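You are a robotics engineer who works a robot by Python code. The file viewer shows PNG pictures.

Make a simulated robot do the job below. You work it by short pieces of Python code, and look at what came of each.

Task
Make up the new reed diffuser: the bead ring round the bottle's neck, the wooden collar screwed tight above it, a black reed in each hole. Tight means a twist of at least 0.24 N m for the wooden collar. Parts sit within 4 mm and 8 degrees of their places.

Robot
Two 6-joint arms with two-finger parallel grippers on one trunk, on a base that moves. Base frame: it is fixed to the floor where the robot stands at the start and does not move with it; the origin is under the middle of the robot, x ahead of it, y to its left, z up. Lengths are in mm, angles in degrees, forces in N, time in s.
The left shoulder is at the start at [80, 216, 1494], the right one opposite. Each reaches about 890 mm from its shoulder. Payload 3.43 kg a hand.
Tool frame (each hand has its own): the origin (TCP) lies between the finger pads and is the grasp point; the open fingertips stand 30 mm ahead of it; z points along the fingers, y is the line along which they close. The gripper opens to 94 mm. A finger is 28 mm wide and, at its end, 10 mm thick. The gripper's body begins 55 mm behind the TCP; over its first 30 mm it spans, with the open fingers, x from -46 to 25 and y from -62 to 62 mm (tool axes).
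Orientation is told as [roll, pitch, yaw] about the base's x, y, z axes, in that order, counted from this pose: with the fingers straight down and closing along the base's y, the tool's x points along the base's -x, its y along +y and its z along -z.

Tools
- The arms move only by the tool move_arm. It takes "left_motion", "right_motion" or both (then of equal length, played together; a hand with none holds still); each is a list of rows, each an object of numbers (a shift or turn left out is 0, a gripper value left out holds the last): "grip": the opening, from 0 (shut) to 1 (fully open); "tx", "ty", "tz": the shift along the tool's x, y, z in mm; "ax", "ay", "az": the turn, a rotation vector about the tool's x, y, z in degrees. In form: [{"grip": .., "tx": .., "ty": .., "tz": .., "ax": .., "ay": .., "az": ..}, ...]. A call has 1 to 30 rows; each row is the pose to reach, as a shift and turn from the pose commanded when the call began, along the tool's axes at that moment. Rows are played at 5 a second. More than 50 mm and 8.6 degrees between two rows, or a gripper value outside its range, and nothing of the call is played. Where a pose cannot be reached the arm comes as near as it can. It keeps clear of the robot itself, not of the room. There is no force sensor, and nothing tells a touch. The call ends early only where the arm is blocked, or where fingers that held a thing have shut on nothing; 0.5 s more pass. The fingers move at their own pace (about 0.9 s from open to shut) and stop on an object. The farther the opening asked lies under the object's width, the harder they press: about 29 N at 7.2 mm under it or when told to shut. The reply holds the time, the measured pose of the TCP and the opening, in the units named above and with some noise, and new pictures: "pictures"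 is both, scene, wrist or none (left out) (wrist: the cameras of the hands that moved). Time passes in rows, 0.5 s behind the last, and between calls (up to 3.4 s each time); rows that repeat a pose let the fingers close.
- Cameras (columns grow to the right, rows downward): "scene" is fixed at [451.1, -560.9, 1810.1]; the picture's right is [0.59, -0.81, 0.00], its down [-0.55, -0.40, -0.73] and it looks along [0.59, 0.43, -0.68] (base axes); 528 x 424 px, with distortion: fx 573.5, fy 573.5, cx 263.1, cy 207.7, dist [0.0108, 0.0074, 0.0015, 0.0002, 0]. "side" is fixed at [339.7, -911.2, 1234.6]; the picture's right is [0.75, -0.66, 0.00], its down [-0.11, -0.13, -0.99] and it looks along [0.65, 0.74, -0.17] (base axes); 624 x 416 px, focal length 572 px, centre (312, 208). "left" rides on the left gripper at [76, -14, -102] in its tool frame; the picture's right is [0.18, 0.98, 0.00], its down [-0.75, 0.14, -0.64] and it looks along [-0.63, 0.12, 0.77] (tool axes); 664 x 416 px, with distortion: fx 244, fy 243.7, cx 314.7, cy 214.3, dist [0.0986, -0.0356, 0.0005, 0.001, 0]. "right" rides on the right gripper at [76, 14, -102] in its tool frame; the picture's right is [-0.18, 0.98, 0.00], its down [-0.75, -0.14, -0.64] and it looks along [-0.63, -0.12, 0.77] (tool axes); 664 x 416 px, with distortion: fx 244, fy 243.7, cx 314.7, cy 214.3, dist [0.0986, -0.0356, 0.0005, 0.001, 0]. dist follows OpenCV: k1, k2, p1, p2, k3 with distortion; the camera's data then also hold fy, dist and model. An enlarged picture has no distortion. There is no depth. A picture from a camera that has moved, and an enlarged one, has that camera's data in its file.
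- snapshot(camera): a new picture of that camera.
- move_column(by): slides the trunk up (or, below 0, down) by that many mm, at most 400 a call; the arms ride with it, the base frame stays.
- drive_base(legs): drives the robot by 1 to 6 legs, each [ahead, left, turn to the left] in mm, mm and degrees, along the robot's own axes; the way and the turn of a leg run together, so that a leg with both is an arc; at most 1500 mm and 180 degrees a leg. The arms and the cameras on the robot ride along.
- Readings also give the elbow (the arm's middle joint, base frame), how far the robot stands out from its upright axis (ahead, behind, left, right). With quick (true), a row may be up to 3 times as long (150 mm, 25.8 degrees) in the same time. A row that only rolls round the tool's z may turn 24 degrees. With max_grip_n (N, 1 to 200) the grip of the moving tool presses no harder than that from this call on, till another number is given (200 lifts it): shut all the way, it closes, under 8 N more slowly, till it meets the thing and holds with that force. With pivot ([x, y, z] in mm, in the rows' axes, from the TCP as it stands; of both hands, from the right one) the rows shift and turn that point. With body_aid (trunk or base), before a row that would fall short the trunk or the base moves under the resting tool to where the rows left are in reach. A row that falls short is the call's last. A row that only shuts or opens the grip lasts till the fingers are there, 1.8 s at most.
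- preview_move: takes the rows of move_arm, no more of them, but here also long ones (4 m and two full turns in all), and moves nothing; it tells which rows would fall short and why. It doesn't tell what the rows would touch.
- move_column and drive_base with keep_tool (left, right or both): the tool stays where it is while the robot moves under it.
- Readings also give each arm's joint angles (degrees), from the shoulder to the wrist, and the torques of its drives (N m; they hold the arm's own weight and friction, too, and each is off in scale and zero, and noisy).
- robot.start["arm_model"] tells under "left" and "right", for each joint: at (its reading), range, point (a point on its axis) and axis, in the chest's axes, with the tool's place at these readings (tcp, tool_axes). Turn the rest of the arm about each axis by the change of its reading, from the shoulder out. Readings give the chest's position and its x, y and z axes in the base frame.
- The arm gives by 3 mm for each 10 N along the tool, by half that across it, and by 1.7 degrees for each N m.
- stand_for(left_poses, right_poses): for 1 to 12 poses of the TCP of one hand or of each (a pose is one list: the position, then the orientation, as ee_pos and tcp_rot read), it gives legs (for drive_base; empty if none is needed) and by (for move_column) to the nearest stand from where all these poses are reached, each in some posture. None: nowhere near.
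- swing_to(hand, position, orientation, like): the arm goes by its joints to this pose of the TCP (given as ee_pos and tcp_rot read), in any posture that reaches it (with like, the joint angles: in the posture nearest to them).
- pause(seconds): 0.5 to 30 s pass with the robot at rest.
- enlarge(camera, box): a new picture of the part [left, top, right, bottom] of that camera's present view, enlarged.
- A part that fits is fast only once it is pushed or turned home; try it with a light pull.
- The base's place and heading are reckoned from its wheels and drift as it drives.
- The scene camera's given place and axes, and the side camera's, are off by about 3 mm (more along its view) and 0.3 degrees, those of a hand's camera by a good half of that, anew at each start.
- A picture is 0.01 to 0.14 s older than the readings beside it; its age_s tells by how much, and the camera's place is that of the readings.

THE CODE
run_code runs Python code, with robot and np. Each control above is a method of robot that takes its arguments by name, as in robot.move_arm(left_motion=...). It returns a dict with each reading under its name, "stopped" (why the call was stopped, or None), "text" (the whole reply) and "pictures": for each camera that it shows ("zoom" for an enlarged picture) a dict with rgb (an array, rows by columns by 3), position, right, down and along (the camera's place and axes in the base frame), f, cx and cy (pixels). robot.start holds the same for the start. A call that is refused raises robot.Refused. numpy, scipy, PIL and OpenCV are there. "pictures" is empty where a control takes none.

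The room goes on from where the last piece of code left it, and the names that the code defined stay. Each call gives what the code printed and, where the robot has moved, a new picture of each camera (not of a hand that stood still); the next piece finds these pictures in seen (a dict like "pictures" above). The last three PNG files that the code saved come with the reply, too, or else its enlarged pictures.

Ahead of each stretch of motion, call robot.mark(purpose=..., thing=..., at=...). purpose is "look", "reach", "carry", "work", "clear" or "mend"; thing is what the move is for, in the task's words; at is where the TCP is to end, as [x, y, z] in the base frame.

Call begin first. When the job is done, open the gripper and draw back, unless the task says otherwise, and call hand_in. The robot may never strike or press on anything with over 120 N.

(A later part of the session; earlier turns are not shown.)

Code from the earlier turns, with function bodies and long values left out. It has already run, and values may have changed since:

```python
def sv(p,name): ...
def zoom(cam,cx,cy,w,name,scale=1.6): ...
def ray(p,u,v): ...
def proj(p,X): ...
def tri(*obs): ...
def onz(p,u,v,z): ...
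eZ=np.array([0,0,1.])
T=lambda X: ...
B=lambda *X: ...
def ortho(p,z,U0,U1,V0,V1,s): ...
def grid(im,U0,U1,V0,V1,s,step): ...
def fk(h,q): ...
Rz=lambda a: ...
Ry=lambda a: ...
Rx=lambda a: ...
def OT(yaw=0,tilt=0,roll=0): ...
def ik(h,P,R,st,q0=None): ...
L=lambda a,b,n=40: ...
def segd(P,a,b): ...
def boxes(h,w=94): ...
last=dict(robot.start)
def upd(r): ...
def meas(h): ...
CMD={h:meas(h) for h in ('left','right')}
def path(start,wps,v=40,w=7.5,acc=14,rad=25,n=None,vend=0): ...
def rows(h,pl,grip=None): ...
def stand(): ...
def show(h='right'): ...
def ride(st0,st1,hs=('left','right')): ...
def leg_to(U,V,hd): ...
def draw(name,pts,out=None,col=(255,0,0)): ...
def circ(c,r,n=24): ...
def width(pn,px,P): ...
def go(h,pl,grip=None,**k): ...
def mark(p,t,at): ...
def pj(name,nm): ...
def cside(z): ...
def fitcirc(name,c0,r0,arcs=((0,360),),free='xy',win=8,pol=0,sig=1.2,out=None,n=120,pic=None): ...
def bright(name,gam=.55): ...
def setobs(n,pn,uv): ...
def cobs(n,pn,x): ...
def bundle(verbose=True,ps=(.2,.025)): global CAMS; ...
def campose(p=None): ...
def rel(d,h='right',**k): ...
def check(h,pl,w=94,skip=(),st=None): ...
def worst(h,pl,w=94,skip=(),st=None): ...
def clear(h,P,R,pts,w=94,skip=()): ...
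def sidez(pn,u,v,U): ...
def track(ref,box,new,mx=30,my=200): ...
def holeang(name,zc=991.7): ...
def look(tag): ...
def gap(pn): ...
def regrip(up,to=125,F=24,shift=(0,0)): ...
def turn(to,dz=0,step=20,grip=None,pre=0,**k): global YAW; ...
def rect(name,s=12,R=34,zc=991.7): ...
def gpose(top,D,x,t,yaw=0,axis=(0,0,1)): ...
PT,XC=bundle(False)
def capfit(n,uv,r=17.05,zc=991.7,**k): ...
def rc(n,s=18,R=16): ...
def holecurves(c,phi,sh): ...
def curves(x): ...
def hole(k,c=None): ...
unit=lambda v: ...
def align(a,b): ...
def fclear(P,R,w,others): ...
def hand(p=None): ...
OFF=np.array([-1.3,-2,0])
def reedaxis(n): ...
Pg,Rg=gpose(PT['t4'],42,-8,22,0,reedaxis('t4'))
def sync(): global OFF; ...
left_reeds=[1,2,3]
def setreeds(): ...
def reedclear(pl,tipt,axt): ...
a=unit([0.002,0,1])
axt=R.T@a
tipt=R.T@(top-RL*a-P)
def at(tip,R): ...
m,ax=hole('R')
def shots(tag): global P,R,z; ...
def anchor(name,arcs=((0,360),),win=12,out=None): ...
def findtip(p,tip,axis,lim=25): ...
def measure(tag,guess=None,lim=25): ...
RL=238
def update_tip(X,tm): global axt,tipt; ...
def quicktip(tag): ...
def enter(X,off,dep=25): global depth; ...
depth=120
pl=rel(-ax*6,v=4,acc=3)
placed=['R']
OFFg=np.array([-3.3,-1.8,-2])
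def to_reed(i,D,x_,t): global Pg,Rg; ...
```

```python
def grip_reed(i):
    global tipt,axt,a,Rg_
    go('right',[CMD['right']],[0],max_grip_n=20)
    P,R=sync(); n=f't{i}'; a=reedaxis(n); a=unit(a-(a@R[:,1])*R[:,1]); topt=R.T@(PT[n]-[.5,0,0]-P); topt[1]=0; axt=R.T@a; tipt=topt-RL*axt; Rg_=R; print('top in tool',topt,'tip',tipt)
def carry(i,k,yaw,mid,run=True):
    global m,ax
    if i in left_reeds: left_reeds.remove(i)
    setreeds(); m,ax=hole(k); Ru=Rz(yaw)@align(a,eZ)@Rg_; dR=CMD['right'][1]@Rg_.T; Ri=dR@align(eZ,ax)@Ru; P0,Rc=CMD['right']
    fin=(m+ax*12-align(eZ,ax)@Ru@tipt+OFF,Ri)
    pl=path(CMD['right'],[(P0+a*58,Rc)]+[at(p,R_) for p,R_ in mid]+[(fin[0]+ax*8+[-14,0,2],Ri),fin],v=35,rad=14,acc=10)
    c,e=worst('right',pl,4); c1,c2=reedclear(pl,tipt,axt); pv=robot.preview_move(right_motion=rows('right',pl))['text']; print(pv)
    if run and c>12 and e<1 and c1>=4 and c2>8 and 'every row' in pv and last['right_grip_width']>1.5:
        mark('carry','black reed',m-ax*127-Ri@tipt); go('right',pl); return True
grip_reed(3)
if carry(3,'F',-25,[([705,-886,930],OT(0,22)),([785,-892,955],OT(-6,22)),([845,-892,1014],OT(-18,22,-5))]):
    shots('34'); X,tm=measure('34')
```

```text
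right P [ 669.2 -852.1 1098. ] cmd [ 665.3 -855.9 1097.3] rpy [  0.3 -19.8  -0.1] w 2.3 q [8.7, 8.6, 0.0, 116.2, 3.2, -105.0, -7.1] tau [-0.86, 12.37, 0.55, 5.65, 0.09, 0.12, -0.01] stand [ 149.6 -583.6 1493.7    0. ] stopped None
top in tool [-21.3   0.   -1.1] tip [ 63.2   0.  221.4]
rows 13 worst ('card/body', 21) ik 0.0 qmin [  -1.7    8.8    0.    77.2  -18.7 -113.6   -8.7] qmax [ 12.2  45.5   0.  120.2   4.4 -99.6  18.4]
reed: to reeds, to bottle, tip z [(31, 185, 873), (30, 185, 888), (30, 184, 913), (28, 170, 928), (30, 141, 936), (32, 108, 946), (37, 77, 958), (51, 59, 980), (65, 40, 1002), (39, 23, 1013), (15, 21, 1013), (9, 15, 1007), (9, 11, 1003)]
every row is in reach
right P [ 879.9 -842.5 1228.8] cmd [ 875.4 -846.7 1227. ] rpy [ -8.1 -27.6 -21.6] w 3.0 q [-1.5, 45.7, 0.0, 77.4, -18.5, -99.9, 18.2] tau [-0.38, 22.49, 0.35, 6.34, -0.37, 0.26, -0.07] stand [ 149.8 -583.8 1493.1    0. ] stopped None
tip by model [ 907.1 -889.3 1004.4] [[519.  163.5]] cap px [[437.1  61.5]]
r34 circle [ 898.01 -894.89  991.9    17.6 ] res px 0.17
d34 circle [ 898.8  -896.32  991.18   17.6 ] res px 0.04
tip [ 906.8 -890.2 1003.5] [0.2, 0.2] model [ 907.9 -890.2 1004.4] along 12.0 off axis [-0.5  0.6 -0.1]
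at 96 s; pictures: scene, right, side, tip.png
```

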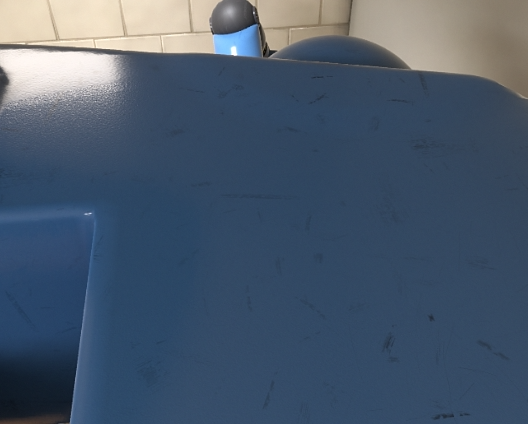

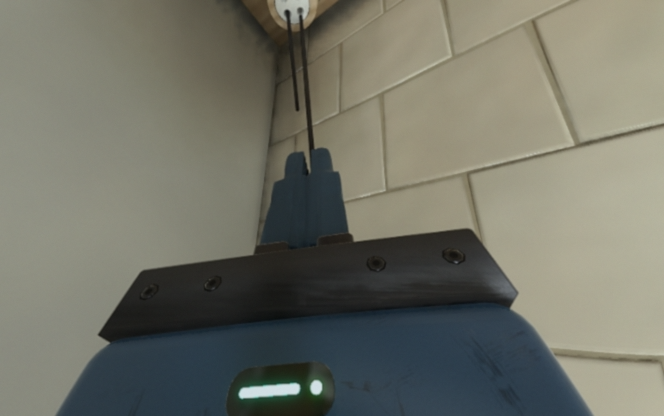

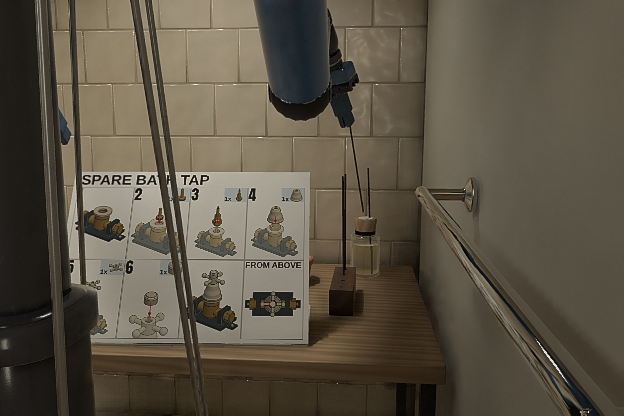

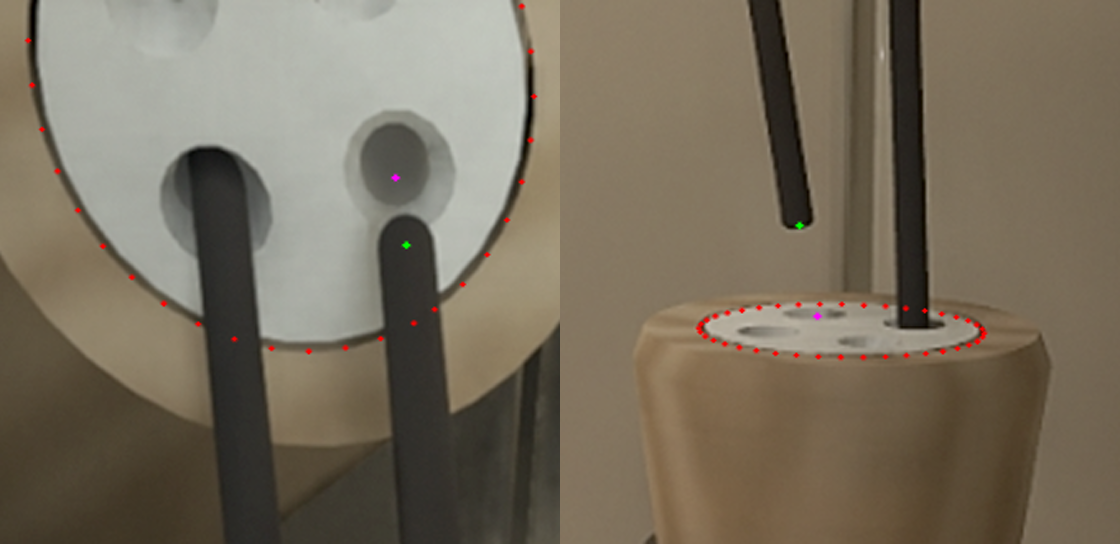

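```python
def insert(tag,X,tm):
    global depth
    update_tip(X,tm); d=X-m; off=d-(d@ax)*ax; P0,R_=CMD['right']; zoom('right',312,120,160,'rA',1)
    go('right',path(CMD['right'],[(P0-off-ax*6,R_),(P0+(m-ax*14-X),R_)],v=6,acc=3,rad=3)); depth=14
    shots(tag); X2,off2=quicktip(tag); return X2,off2
X2,off2=insert('35',X,tm)
```

```text
right P [ 880.8 -848.2 1202.5] cmd [ 877.3 -851.6 1201.5] rpy [ -8.3 -27.5 -21.4] w 3.0 q [-0.8, 44.1, 0.0, 75.2, -18.0, -96.2, 18.9] tau [0.06, 23.46, 0.53, 6.27, -0.34, 0.29, 0.0] stand [ 149.7 -583.6 1493.1    0. ] stopped None
tip by model [ 907.4 -894.2  976.5] [[496.  150.1]] cap px [[428.4 178.2]]
r35 circle [ 897.16 -893.8   991.9    17.6 ] res px 0.22
tip [ 909.  -896.2  976.5] along -15.8 off [ 0.2 -0.8  0.1]
at 98 s; pictures: scene, right, side, rA.png, r35.png, d35.png
```

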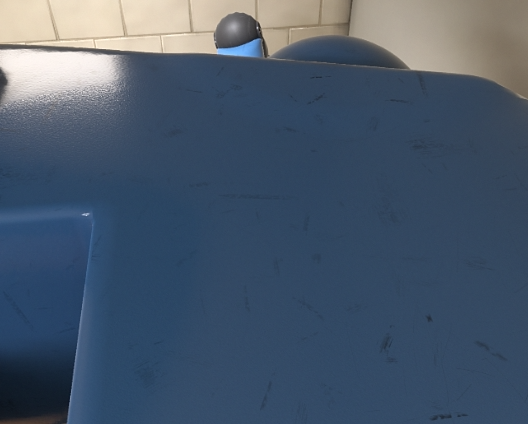

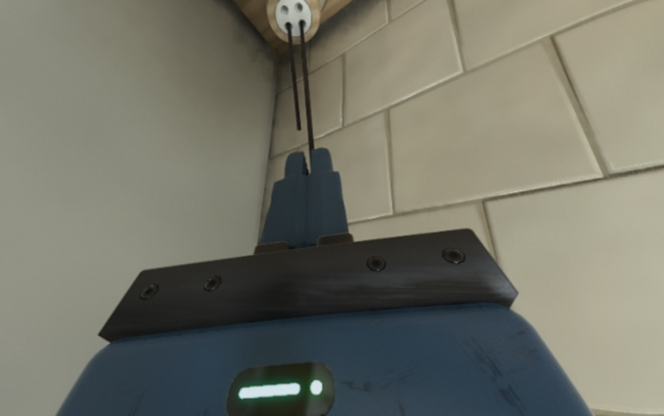

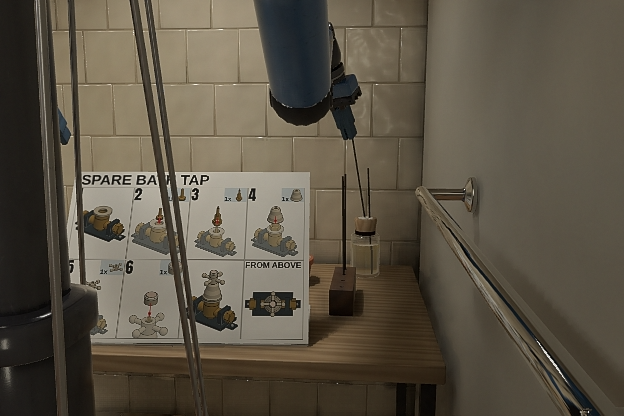

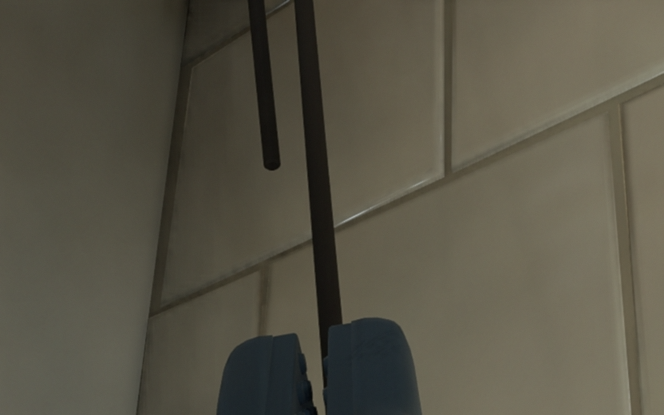

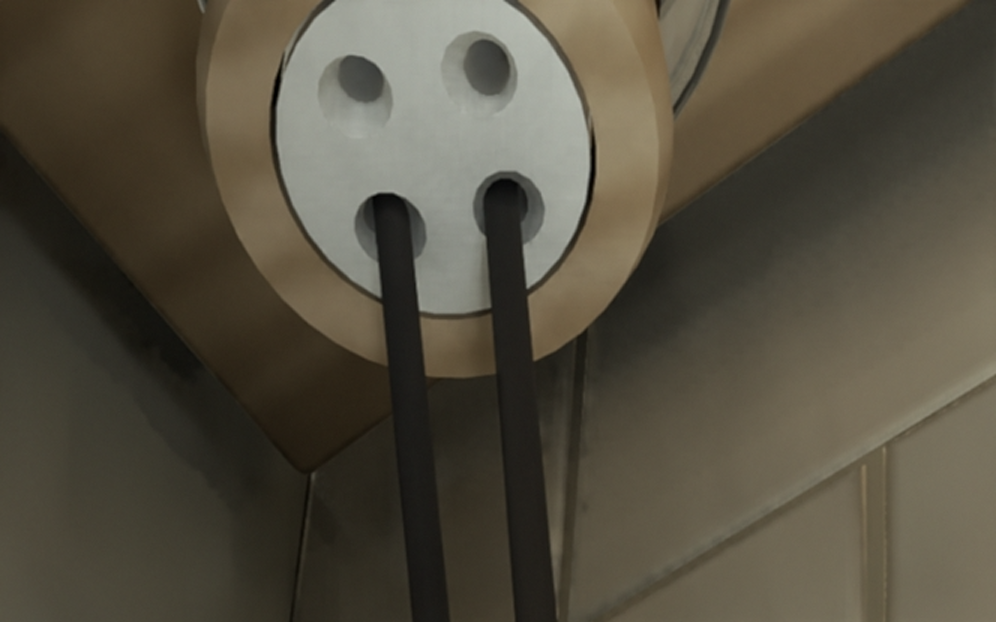

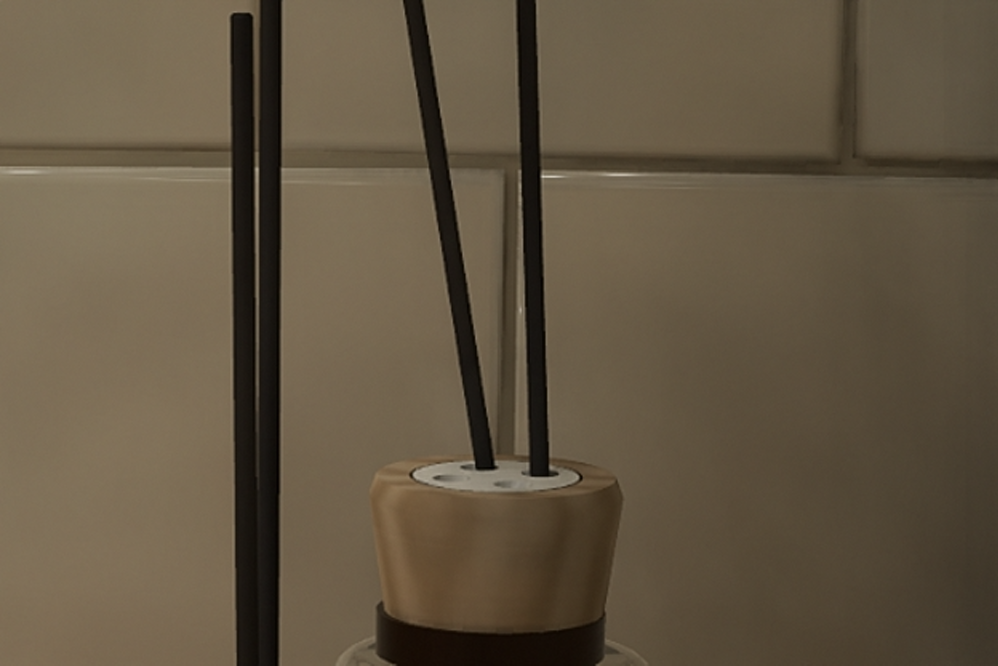

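```python
def finish(X2,off2,to=125.5):
    dep=(14-(X2-m)@ax)/2; pl=rel(-ax*(to-dep)-off2*.6,v=14,acc=4); c,e=worst('right',pl,4); P_=pl[-1][0]-OFF; R_=pl[-1][1]
    print('end',clear('right',P_,R_,ik('right',P_,R_,stand(),last['right_joint angles'])[2],14),'fingers',fclear(P_,R_,14,placed)); 
    if c>3 and e<1:
        r=go('right',pl); zoom('side',366,230,200,'dE',1.5)
        if not r['stopped']:
            mark('clear','black reed',P_); go('right',[CMD['right']],[13.5]); zoom('side',366,262,104,'dF',1.3); zoom('right',312,165,240,'rF',1.3)
finish(X2,off2)
```

```text
rows 12 worst ('reeds/f2', 13) ik 0.0 qmin [ -1.2  39.8   0.   62.7 -18.2 -95.9  19.2] qmax [  0.5  43.7   0.   75.3 -17.7 -79.7  22.8]
end [('reeds/f2', 13), ('reeds/f1', 24), ('reeds/cam', 33)] fingers 13.0
right P [ 888.4 -865.4 1094.3] cmd [ 883.1 -869.4 1092.5] rpy [ -8.3 -27.6 -21.4] w 3.0 q [0.8, 39.9, 0.0, 63.0, -17.5, -80.1, 22.4] tau [-0.28, 22.81, 0.41, 6.4, -0.48, 0.34, 0.06] stand [ 149.7 -583.6 1493.1    0. ] stopped None
right P [ 888.9 -865.3 1094.5] cmd [ 883.1 -869.4 1092.5] rpy [ -8.3 -27.6 -21.4] w 13.9 q [0.8, 40.0, 0.0, 62.8, -17.5, -80.0, 22.4] tau [-0.27, 22.6, 0.42, 6.63, -0.45, 0.27, -0.01] stand [ 149.7 -583.6 1493.1    0. ] stopped None
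at 102 s; pictures: scene, right, side, dE.png, dF.png, rF.png
```

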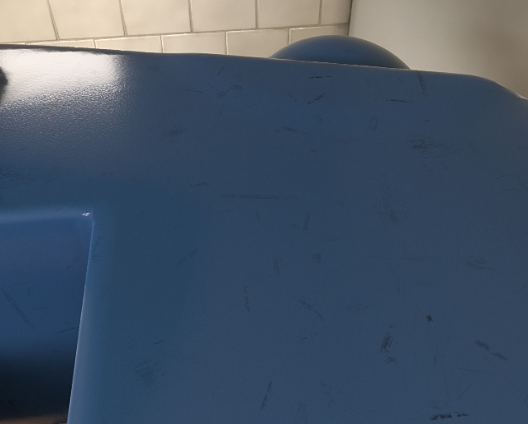

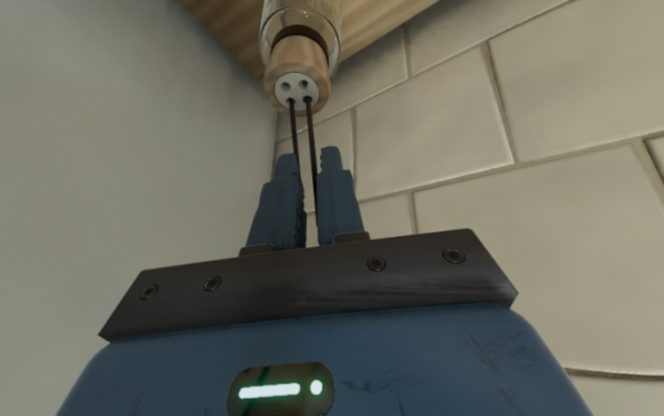

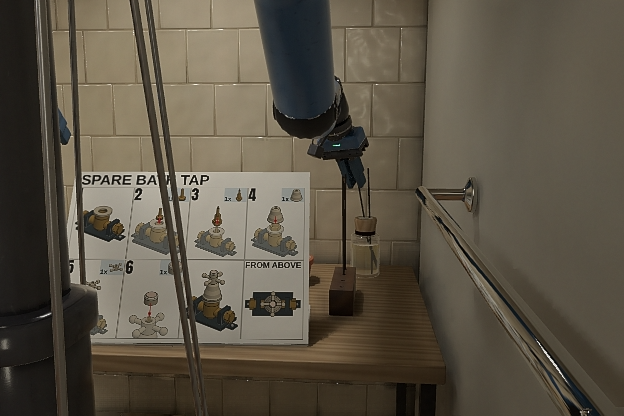

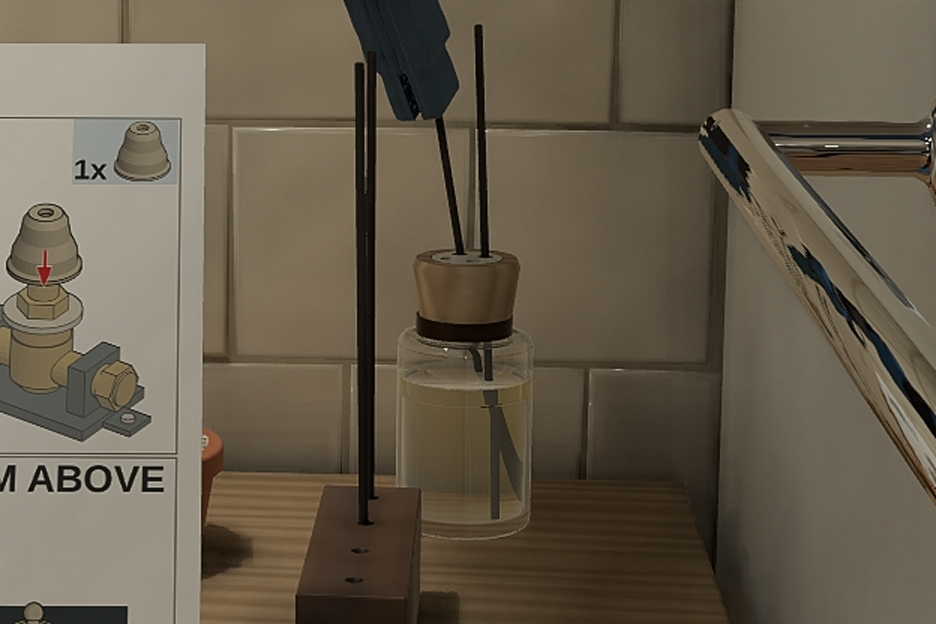

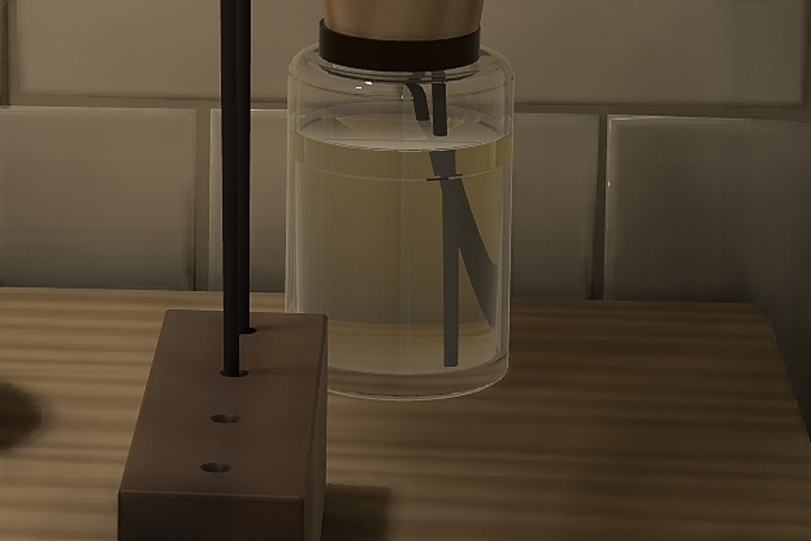

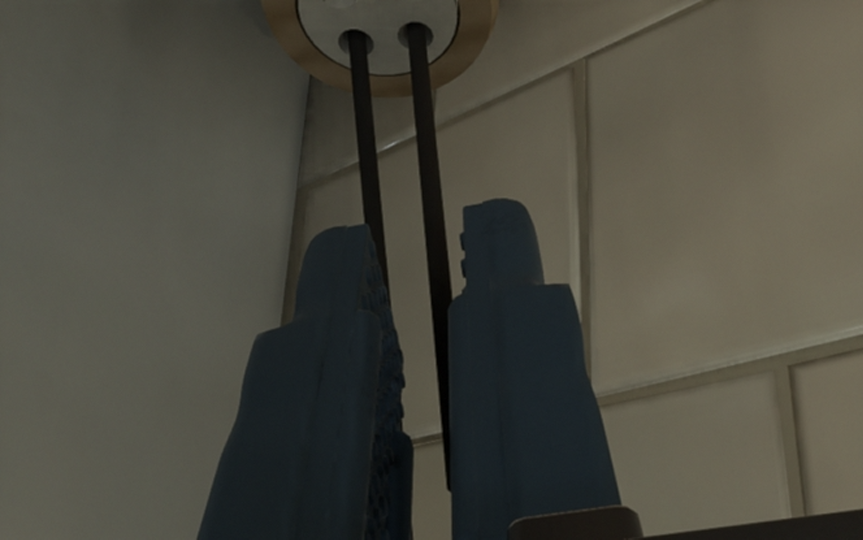

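```python
placed=['R','F']; to_reed(2,33,-8,20)
```

```text
rows 3 worst ('reeds/f2', 5) ik 0.0 qmin [ -0.7  36.3   0.   64.4 -17.9 -89.3  20.1] qmax [  0.3  39.4   0.   75.9 -17.3 -81.   22.6]
rows 8 worst ('reeds/f1', 7) ik 0.0 qmin [   1.1   13.2    0.    85.8  -12.  -110.3   -6.7] qmax [  7.8  32.3   0.  112.5   2.8 -94.8  12. ]
right P [ 704.6 -853.7 1098.2] cmd [ 700.4 -856.8 1097.3] rpy [  0.1 -19.8  -0.3] w 28.2 q [7.9, 13.5, 0.0, 109.5, 2.7, -103.3, -6.5] tau [-0.26, 13.68, 0.48, 5.9, 0.02, 0.29, -0.07] stand [ 149.3 -583.5 1493.1    0. ] stopped None
hand [ 703.2 -853.3 1098.3] wanted [ 703.7 -855.  1099.3]
at 104 s; pictures: scene, right, side, rg.png, dg.png
```

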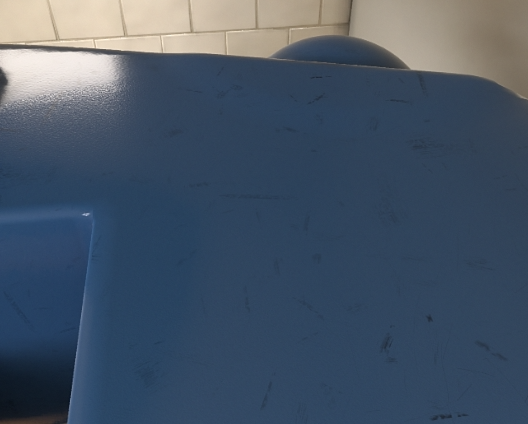

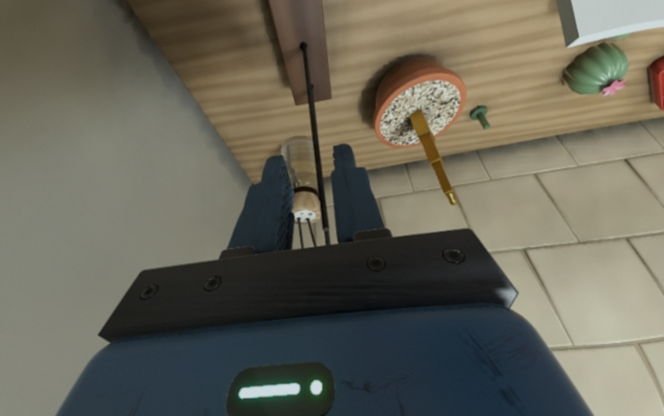

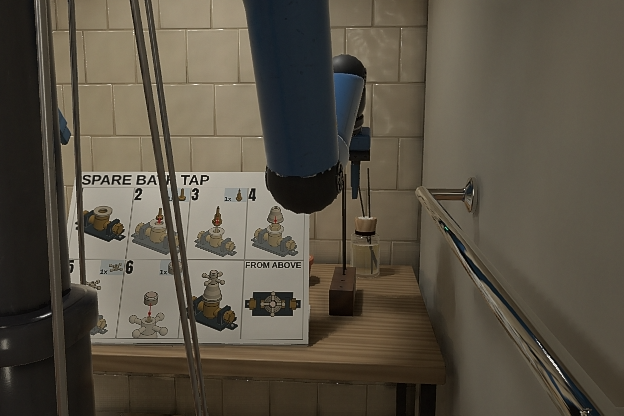

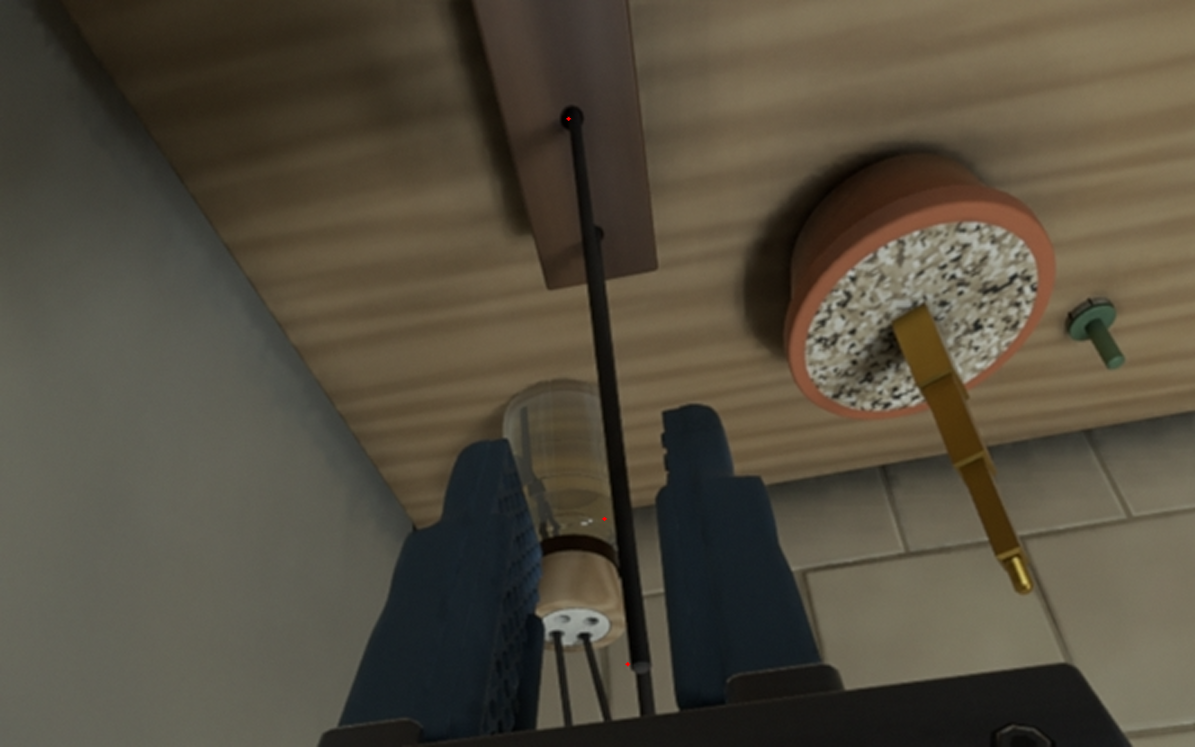

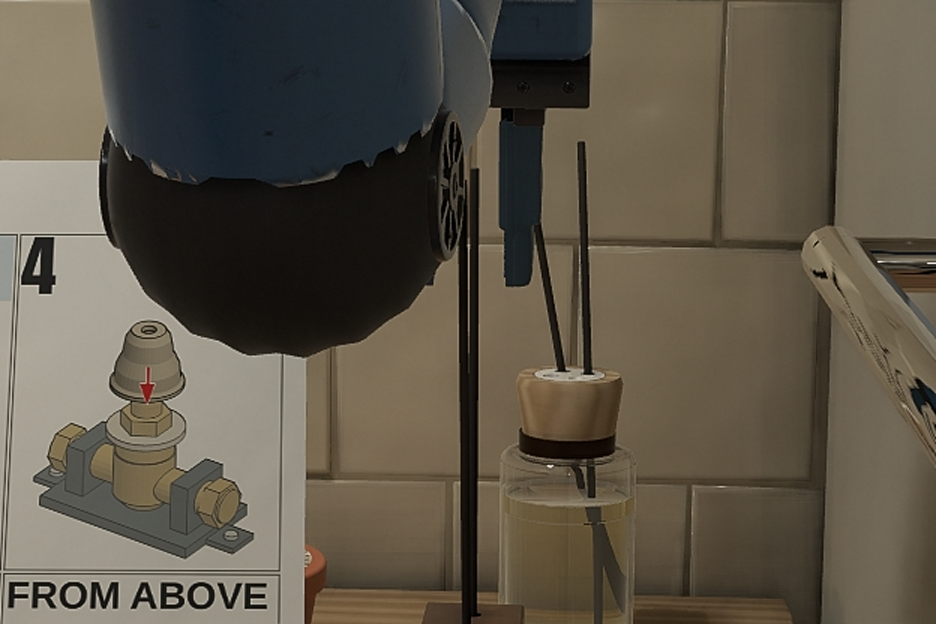

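```python
grip_reed(2)
if carry(2,'N',-20,[([742,-886,930],OT(0,21)),([805,-898,960],OT(-5,20,2)),([848,-902,1014],OT(-14,17,6))]):
    shots('36'); X,tm=measure('36',lim=18)
```

```text
right P [ 703.8 -852.8 1100.1] cmd [ 700.4 -856.8 1097.3] rpy [  0.1 -19.8  -0.3] w 2.8 q [7.9, 13.7, 0.0, 109.3, 2.7, -103.4, -6.4] tau [-0.22, 13.71, 0.37, 6.27, 0.04, 0.26, -0.02] stand [ 149.5 -583.6 1493.1    0. ] stopped None
top in tool [-19.3   0.   -1.1] tip [ 59.    0.  223.6]
rows 13 worst ('wallR/body', 26) ik 0.0 qmin [   7.7   13.9    0.    61.4    2.7 -112.3   -8.8] qmax [  13.6   55.6    0.   113.4    6.1 -102.6   10.1]
reed: to reeds, to bottle, tip z [(35, 146, 872), (35, 146, 886), (35, 146, 907), (31, 138, 927), (31, 116, 933), (36, 89, 946), (54, 62, 960), (69, 50, 981), (58, 34, 1004), (40, 25, 1013), (24, 20, 1012), (12, 14, 1006), (8, 11, 1003)]
every row is in reach
right P [ 887.3 -932.6 1233.6] cmd [ 883.2 -935.9 1231.7] rpy [  7.9 -13.2 -22.2] w 2.8 q [13.5, 55.6, 0.0, 61.6, 6.0, -102.8, 10.1] tau [-0.53, 25.16, 0.6, 5.87, 0.07, 0.22, -0.03] stand [ 149.7 -583.4 1493.1    0. ] stopped None
tip by model [ 890.7 -900.1 1004.3] [[510.3 207.1]] cap px [[560.4 218.8]]
r36 circle [ 898.28 -894.27  991.9    17.6 ] res px 0.25
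d36 circle [ 898.8  -896.34  991.32   17.6 ] res px 0.13
tip [ 890.4 -901.9 1004.1] [0.1, 0.1] model [ 891.2 -901.6 1004.3] along 12.6 off axis [-0.  -1.1 -0.2]
at 109 s; pictures: scene, right, side, tip.png
```

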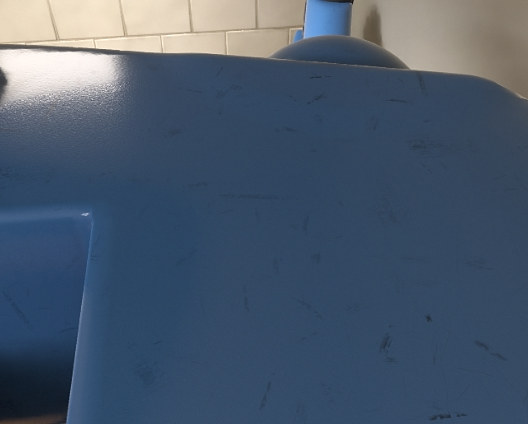

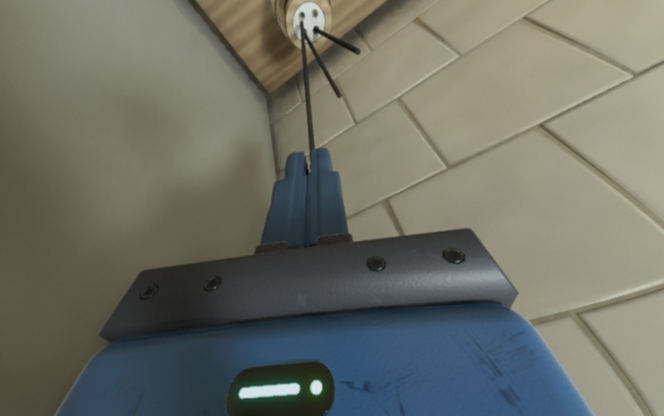

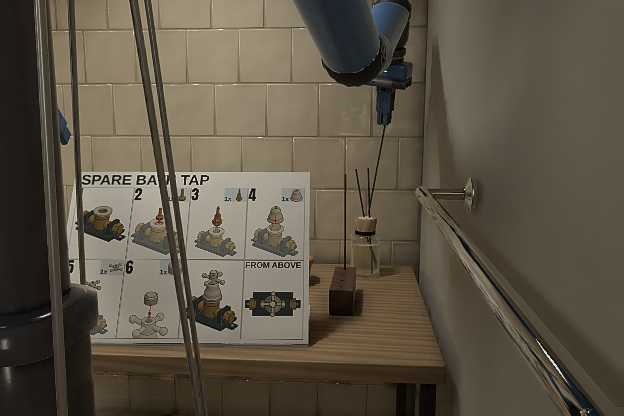

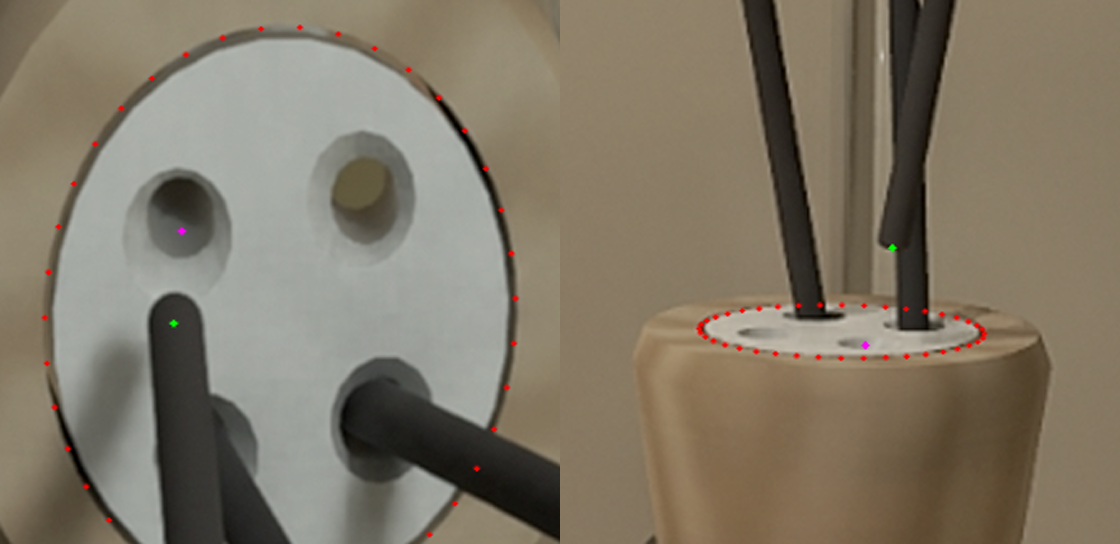

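```python
X2,off2=insert('37',X+[0,.4,0],tm+[0,.4,0])
```

```text
right P [ 885.9 -927.9 1206.2] cmd [ 881.8 -930.8 1205.7] rpy [  8.  -13.2 -22.2] w 2.8 q [13.2, 53.3, 0.0, 61.2, 5.9, -100.1, 10.1] tau [-0.1, 25.35, 0.45, 6.12, 0.05, 0.16, -0.05] stand [ 149.7 -583.6 1493.1    0. ] stopped None
tip by model [ 888.2 -896.5  977.7] [[494.5 200.9]] cap px [[567.  327.7]]
r37 circle [ 898.44 -894.41  991.9    17.6 ] res px 0.41
tip [ 888.6 -897.9  977.7] along -14.2 off [-0.4 -1.5 -0.2]
at 111 s; pictures: scene, right, side, rA.png, r37.png, d37.png
```

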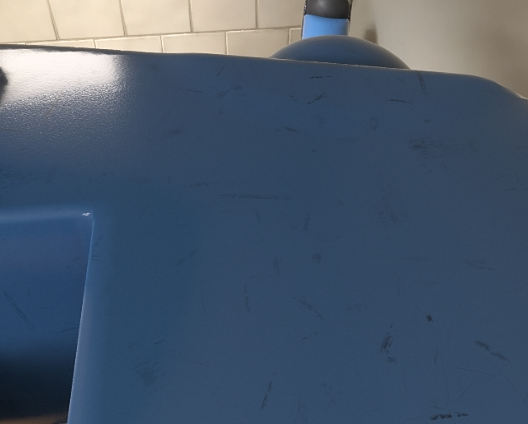

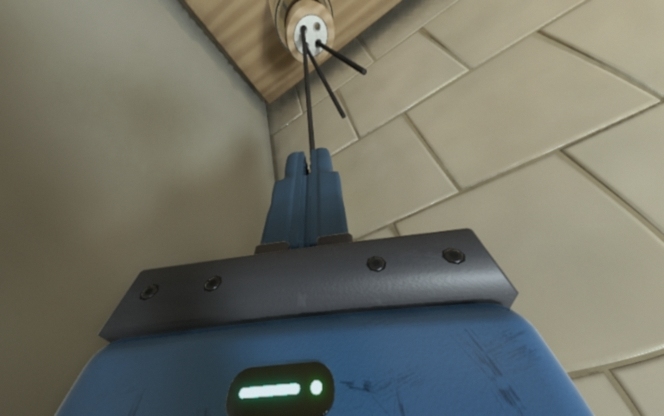

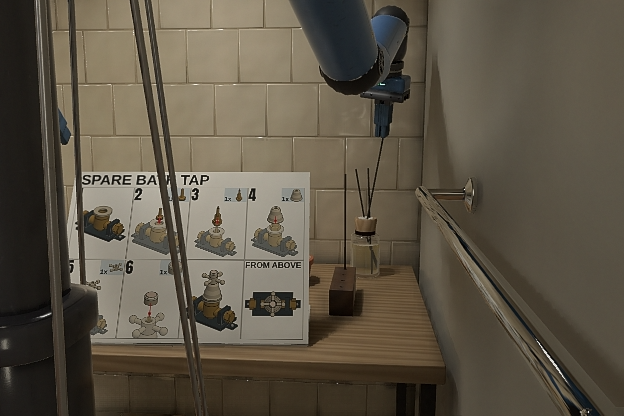

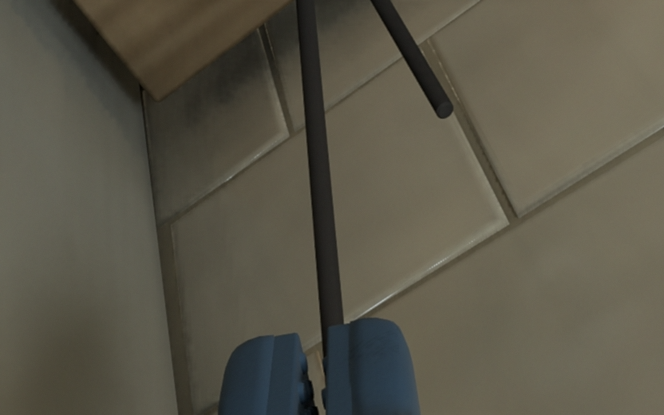

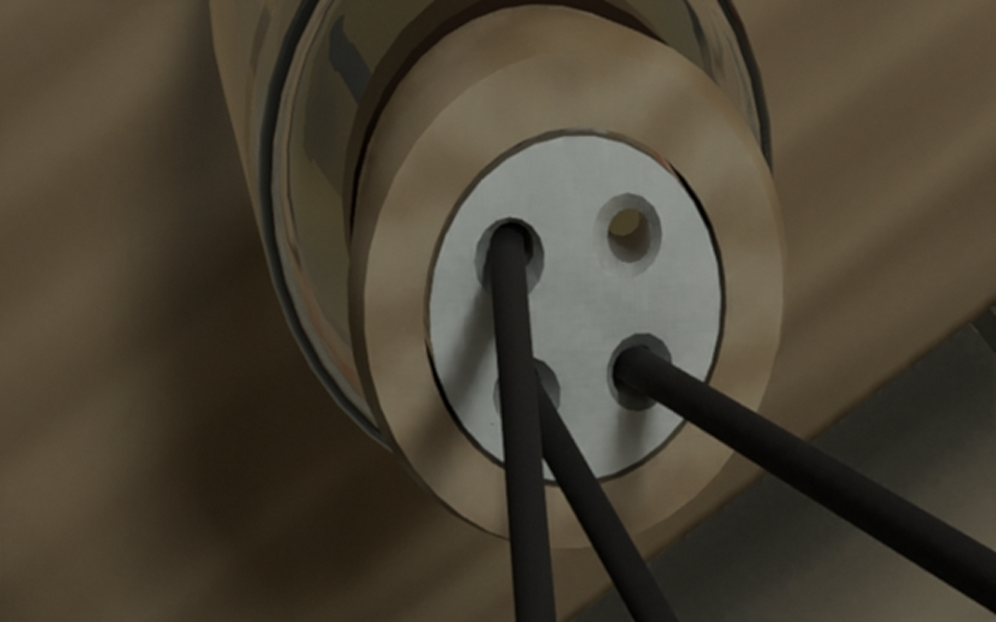

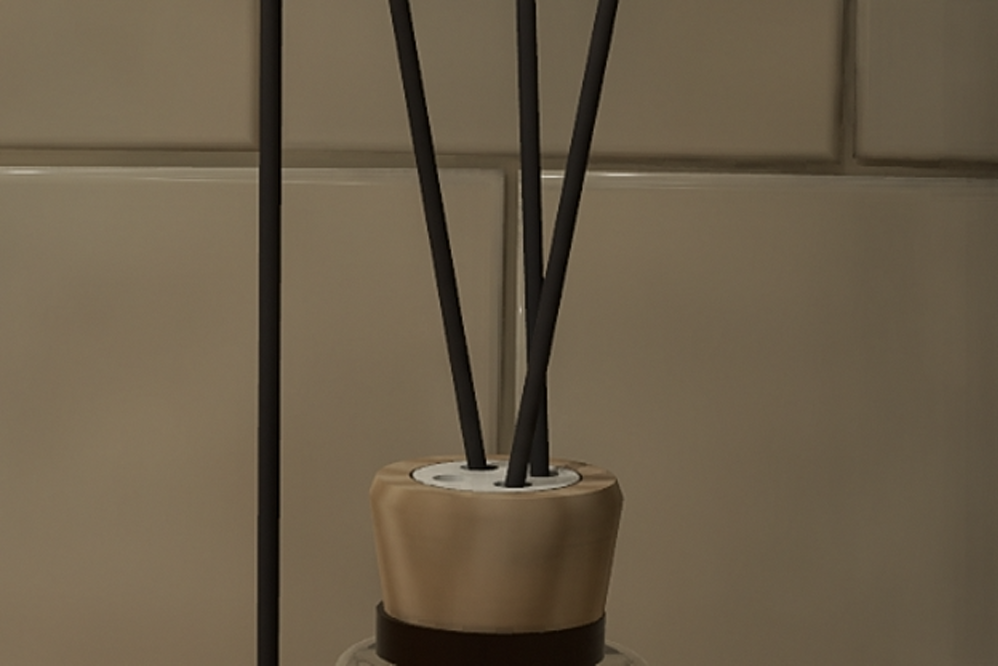

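```python
finish(X2,off2)
```

```text
rows 12 worst ('reeds/f1', 9) ik 0.0 qmin [  11.2   46.3    0.    54.8    5.3 -100.1   10.2] qmax [ 12.9  53.    0.   61.5   5.8 -86.7  10.4]
end [('reeds/f1', 9), ('reeds/f2', 24), ('reeds/cam', 46)] fingers 9.1
right P [ 879.8 -908.6 1097.2] cmd [ 876.  -911.5 1096.2] rpy [  8.  -13.2 -22.2] w 3.0 q [11.5, 46.3, 0.0, 54.9, 5.3, -86.7, 10.4] tau [-0.36, 23.98, 0.51, 6.39, 0.13, 0.19, -0.07] stand [ 149.6 -583.6 1493.1    0. ] stopped None
right P [ 880.2 -908.6 1096.9] cmd [ 876.  -911.5 1096.2] rpy [  7.9 -13.2 -22.2] w 14.0 q [11.5, 46.4, 0.0, 54.7, 5.3, -86.6, 10.4] tau [-0.28, 23.48, 0.41, 6.7, 0.11, 0.12, 0.02] stand [ 149.8 -583.6 1493.1    0. ] stopped None
at 115 s; pictures: scene, right, side, dE.png, dF.png, rF.png
```

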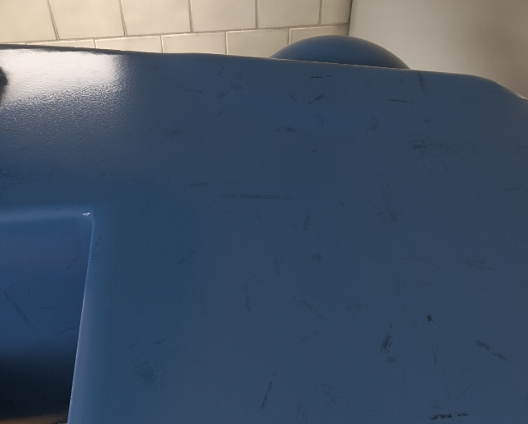

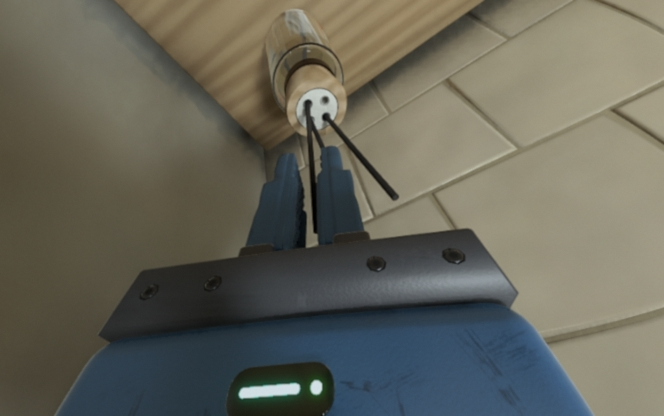

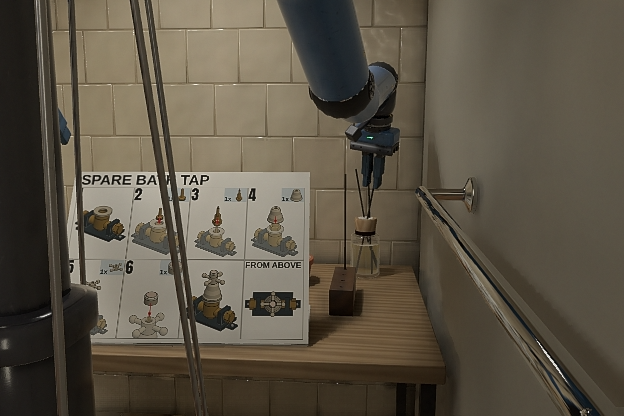

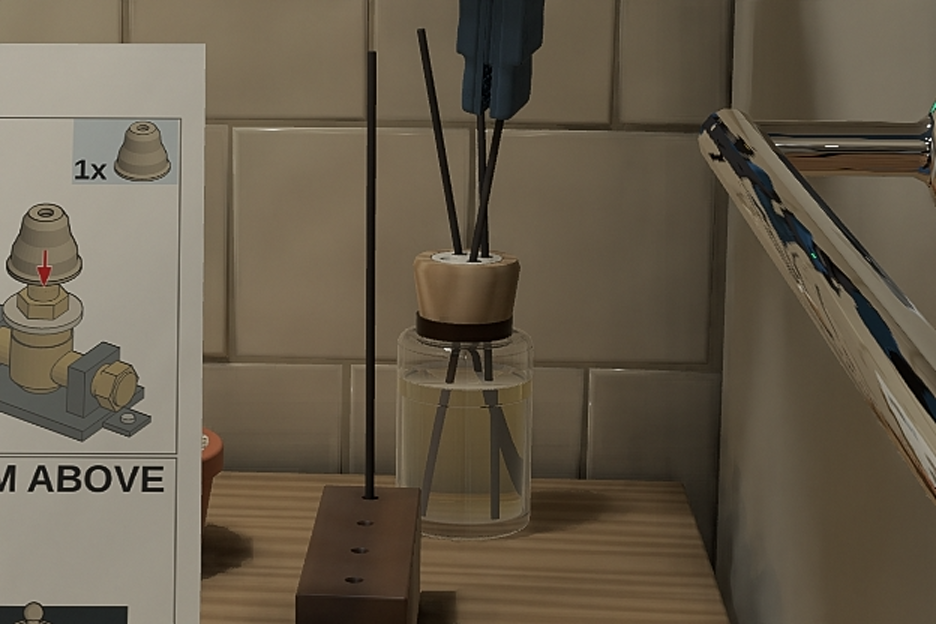

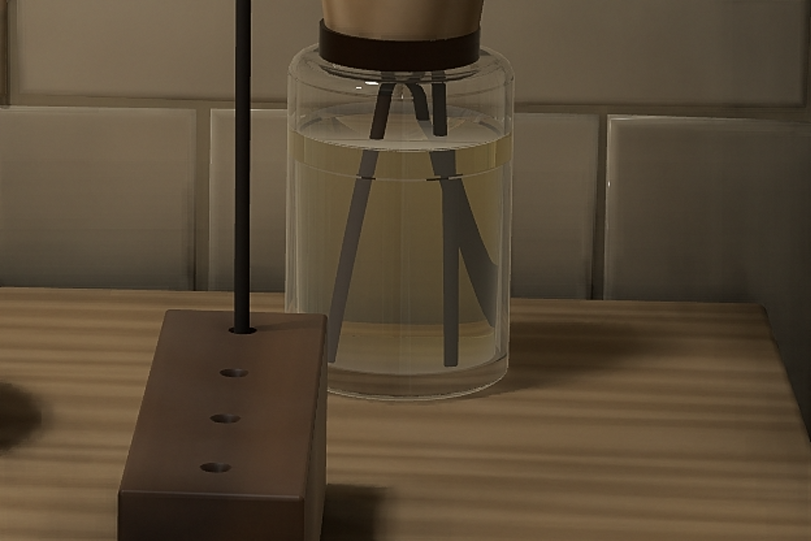

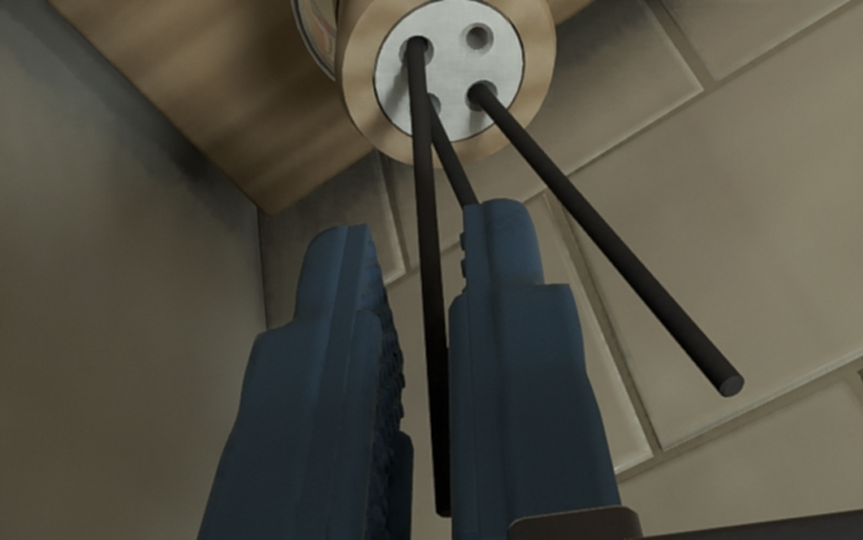

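```python
placed=['R','F','N']; to_reed(1,29,-8,18)
```

```text
rows 3 worst ('reeds/f2', 4) ik 0.0 qmin [ 11.2  43.2   0.   56.6   5.2 -96.9  10.2] qmax [ 11.4  45.9   0.   68.3   5.4 -88.   10.7]
rows 7 worst ('reeds/f1', 10) ik 0.0 qmin [   6.9   21.2    0.    77.9    2.2 -108.9   -6.1] qmax [   9.9   39.     0.   101.4    4.2 -101.1    4.7]
right P [ 748.2 -853.3 1103.5] cmd [ 745.5 -857.6 1101.9] rpy [  0.2 -18.1  -0. ] w 28.3 q [7.2, 21.2, 0.0, 99.4, 2.4, -102.7, -6.1] tau [-0.16, 16.92, 0.44, 6.39, 0.04, 0.17, 0.02] stand [ 149.4 -583.6 1493.1    0. ] stopped None
hand [ 746.8 -855.4 1103. ] wanted [ 748.8 -855.8 1103.9]
at 117 s; pictures: scene, right, side, rg.png, dg.png
```

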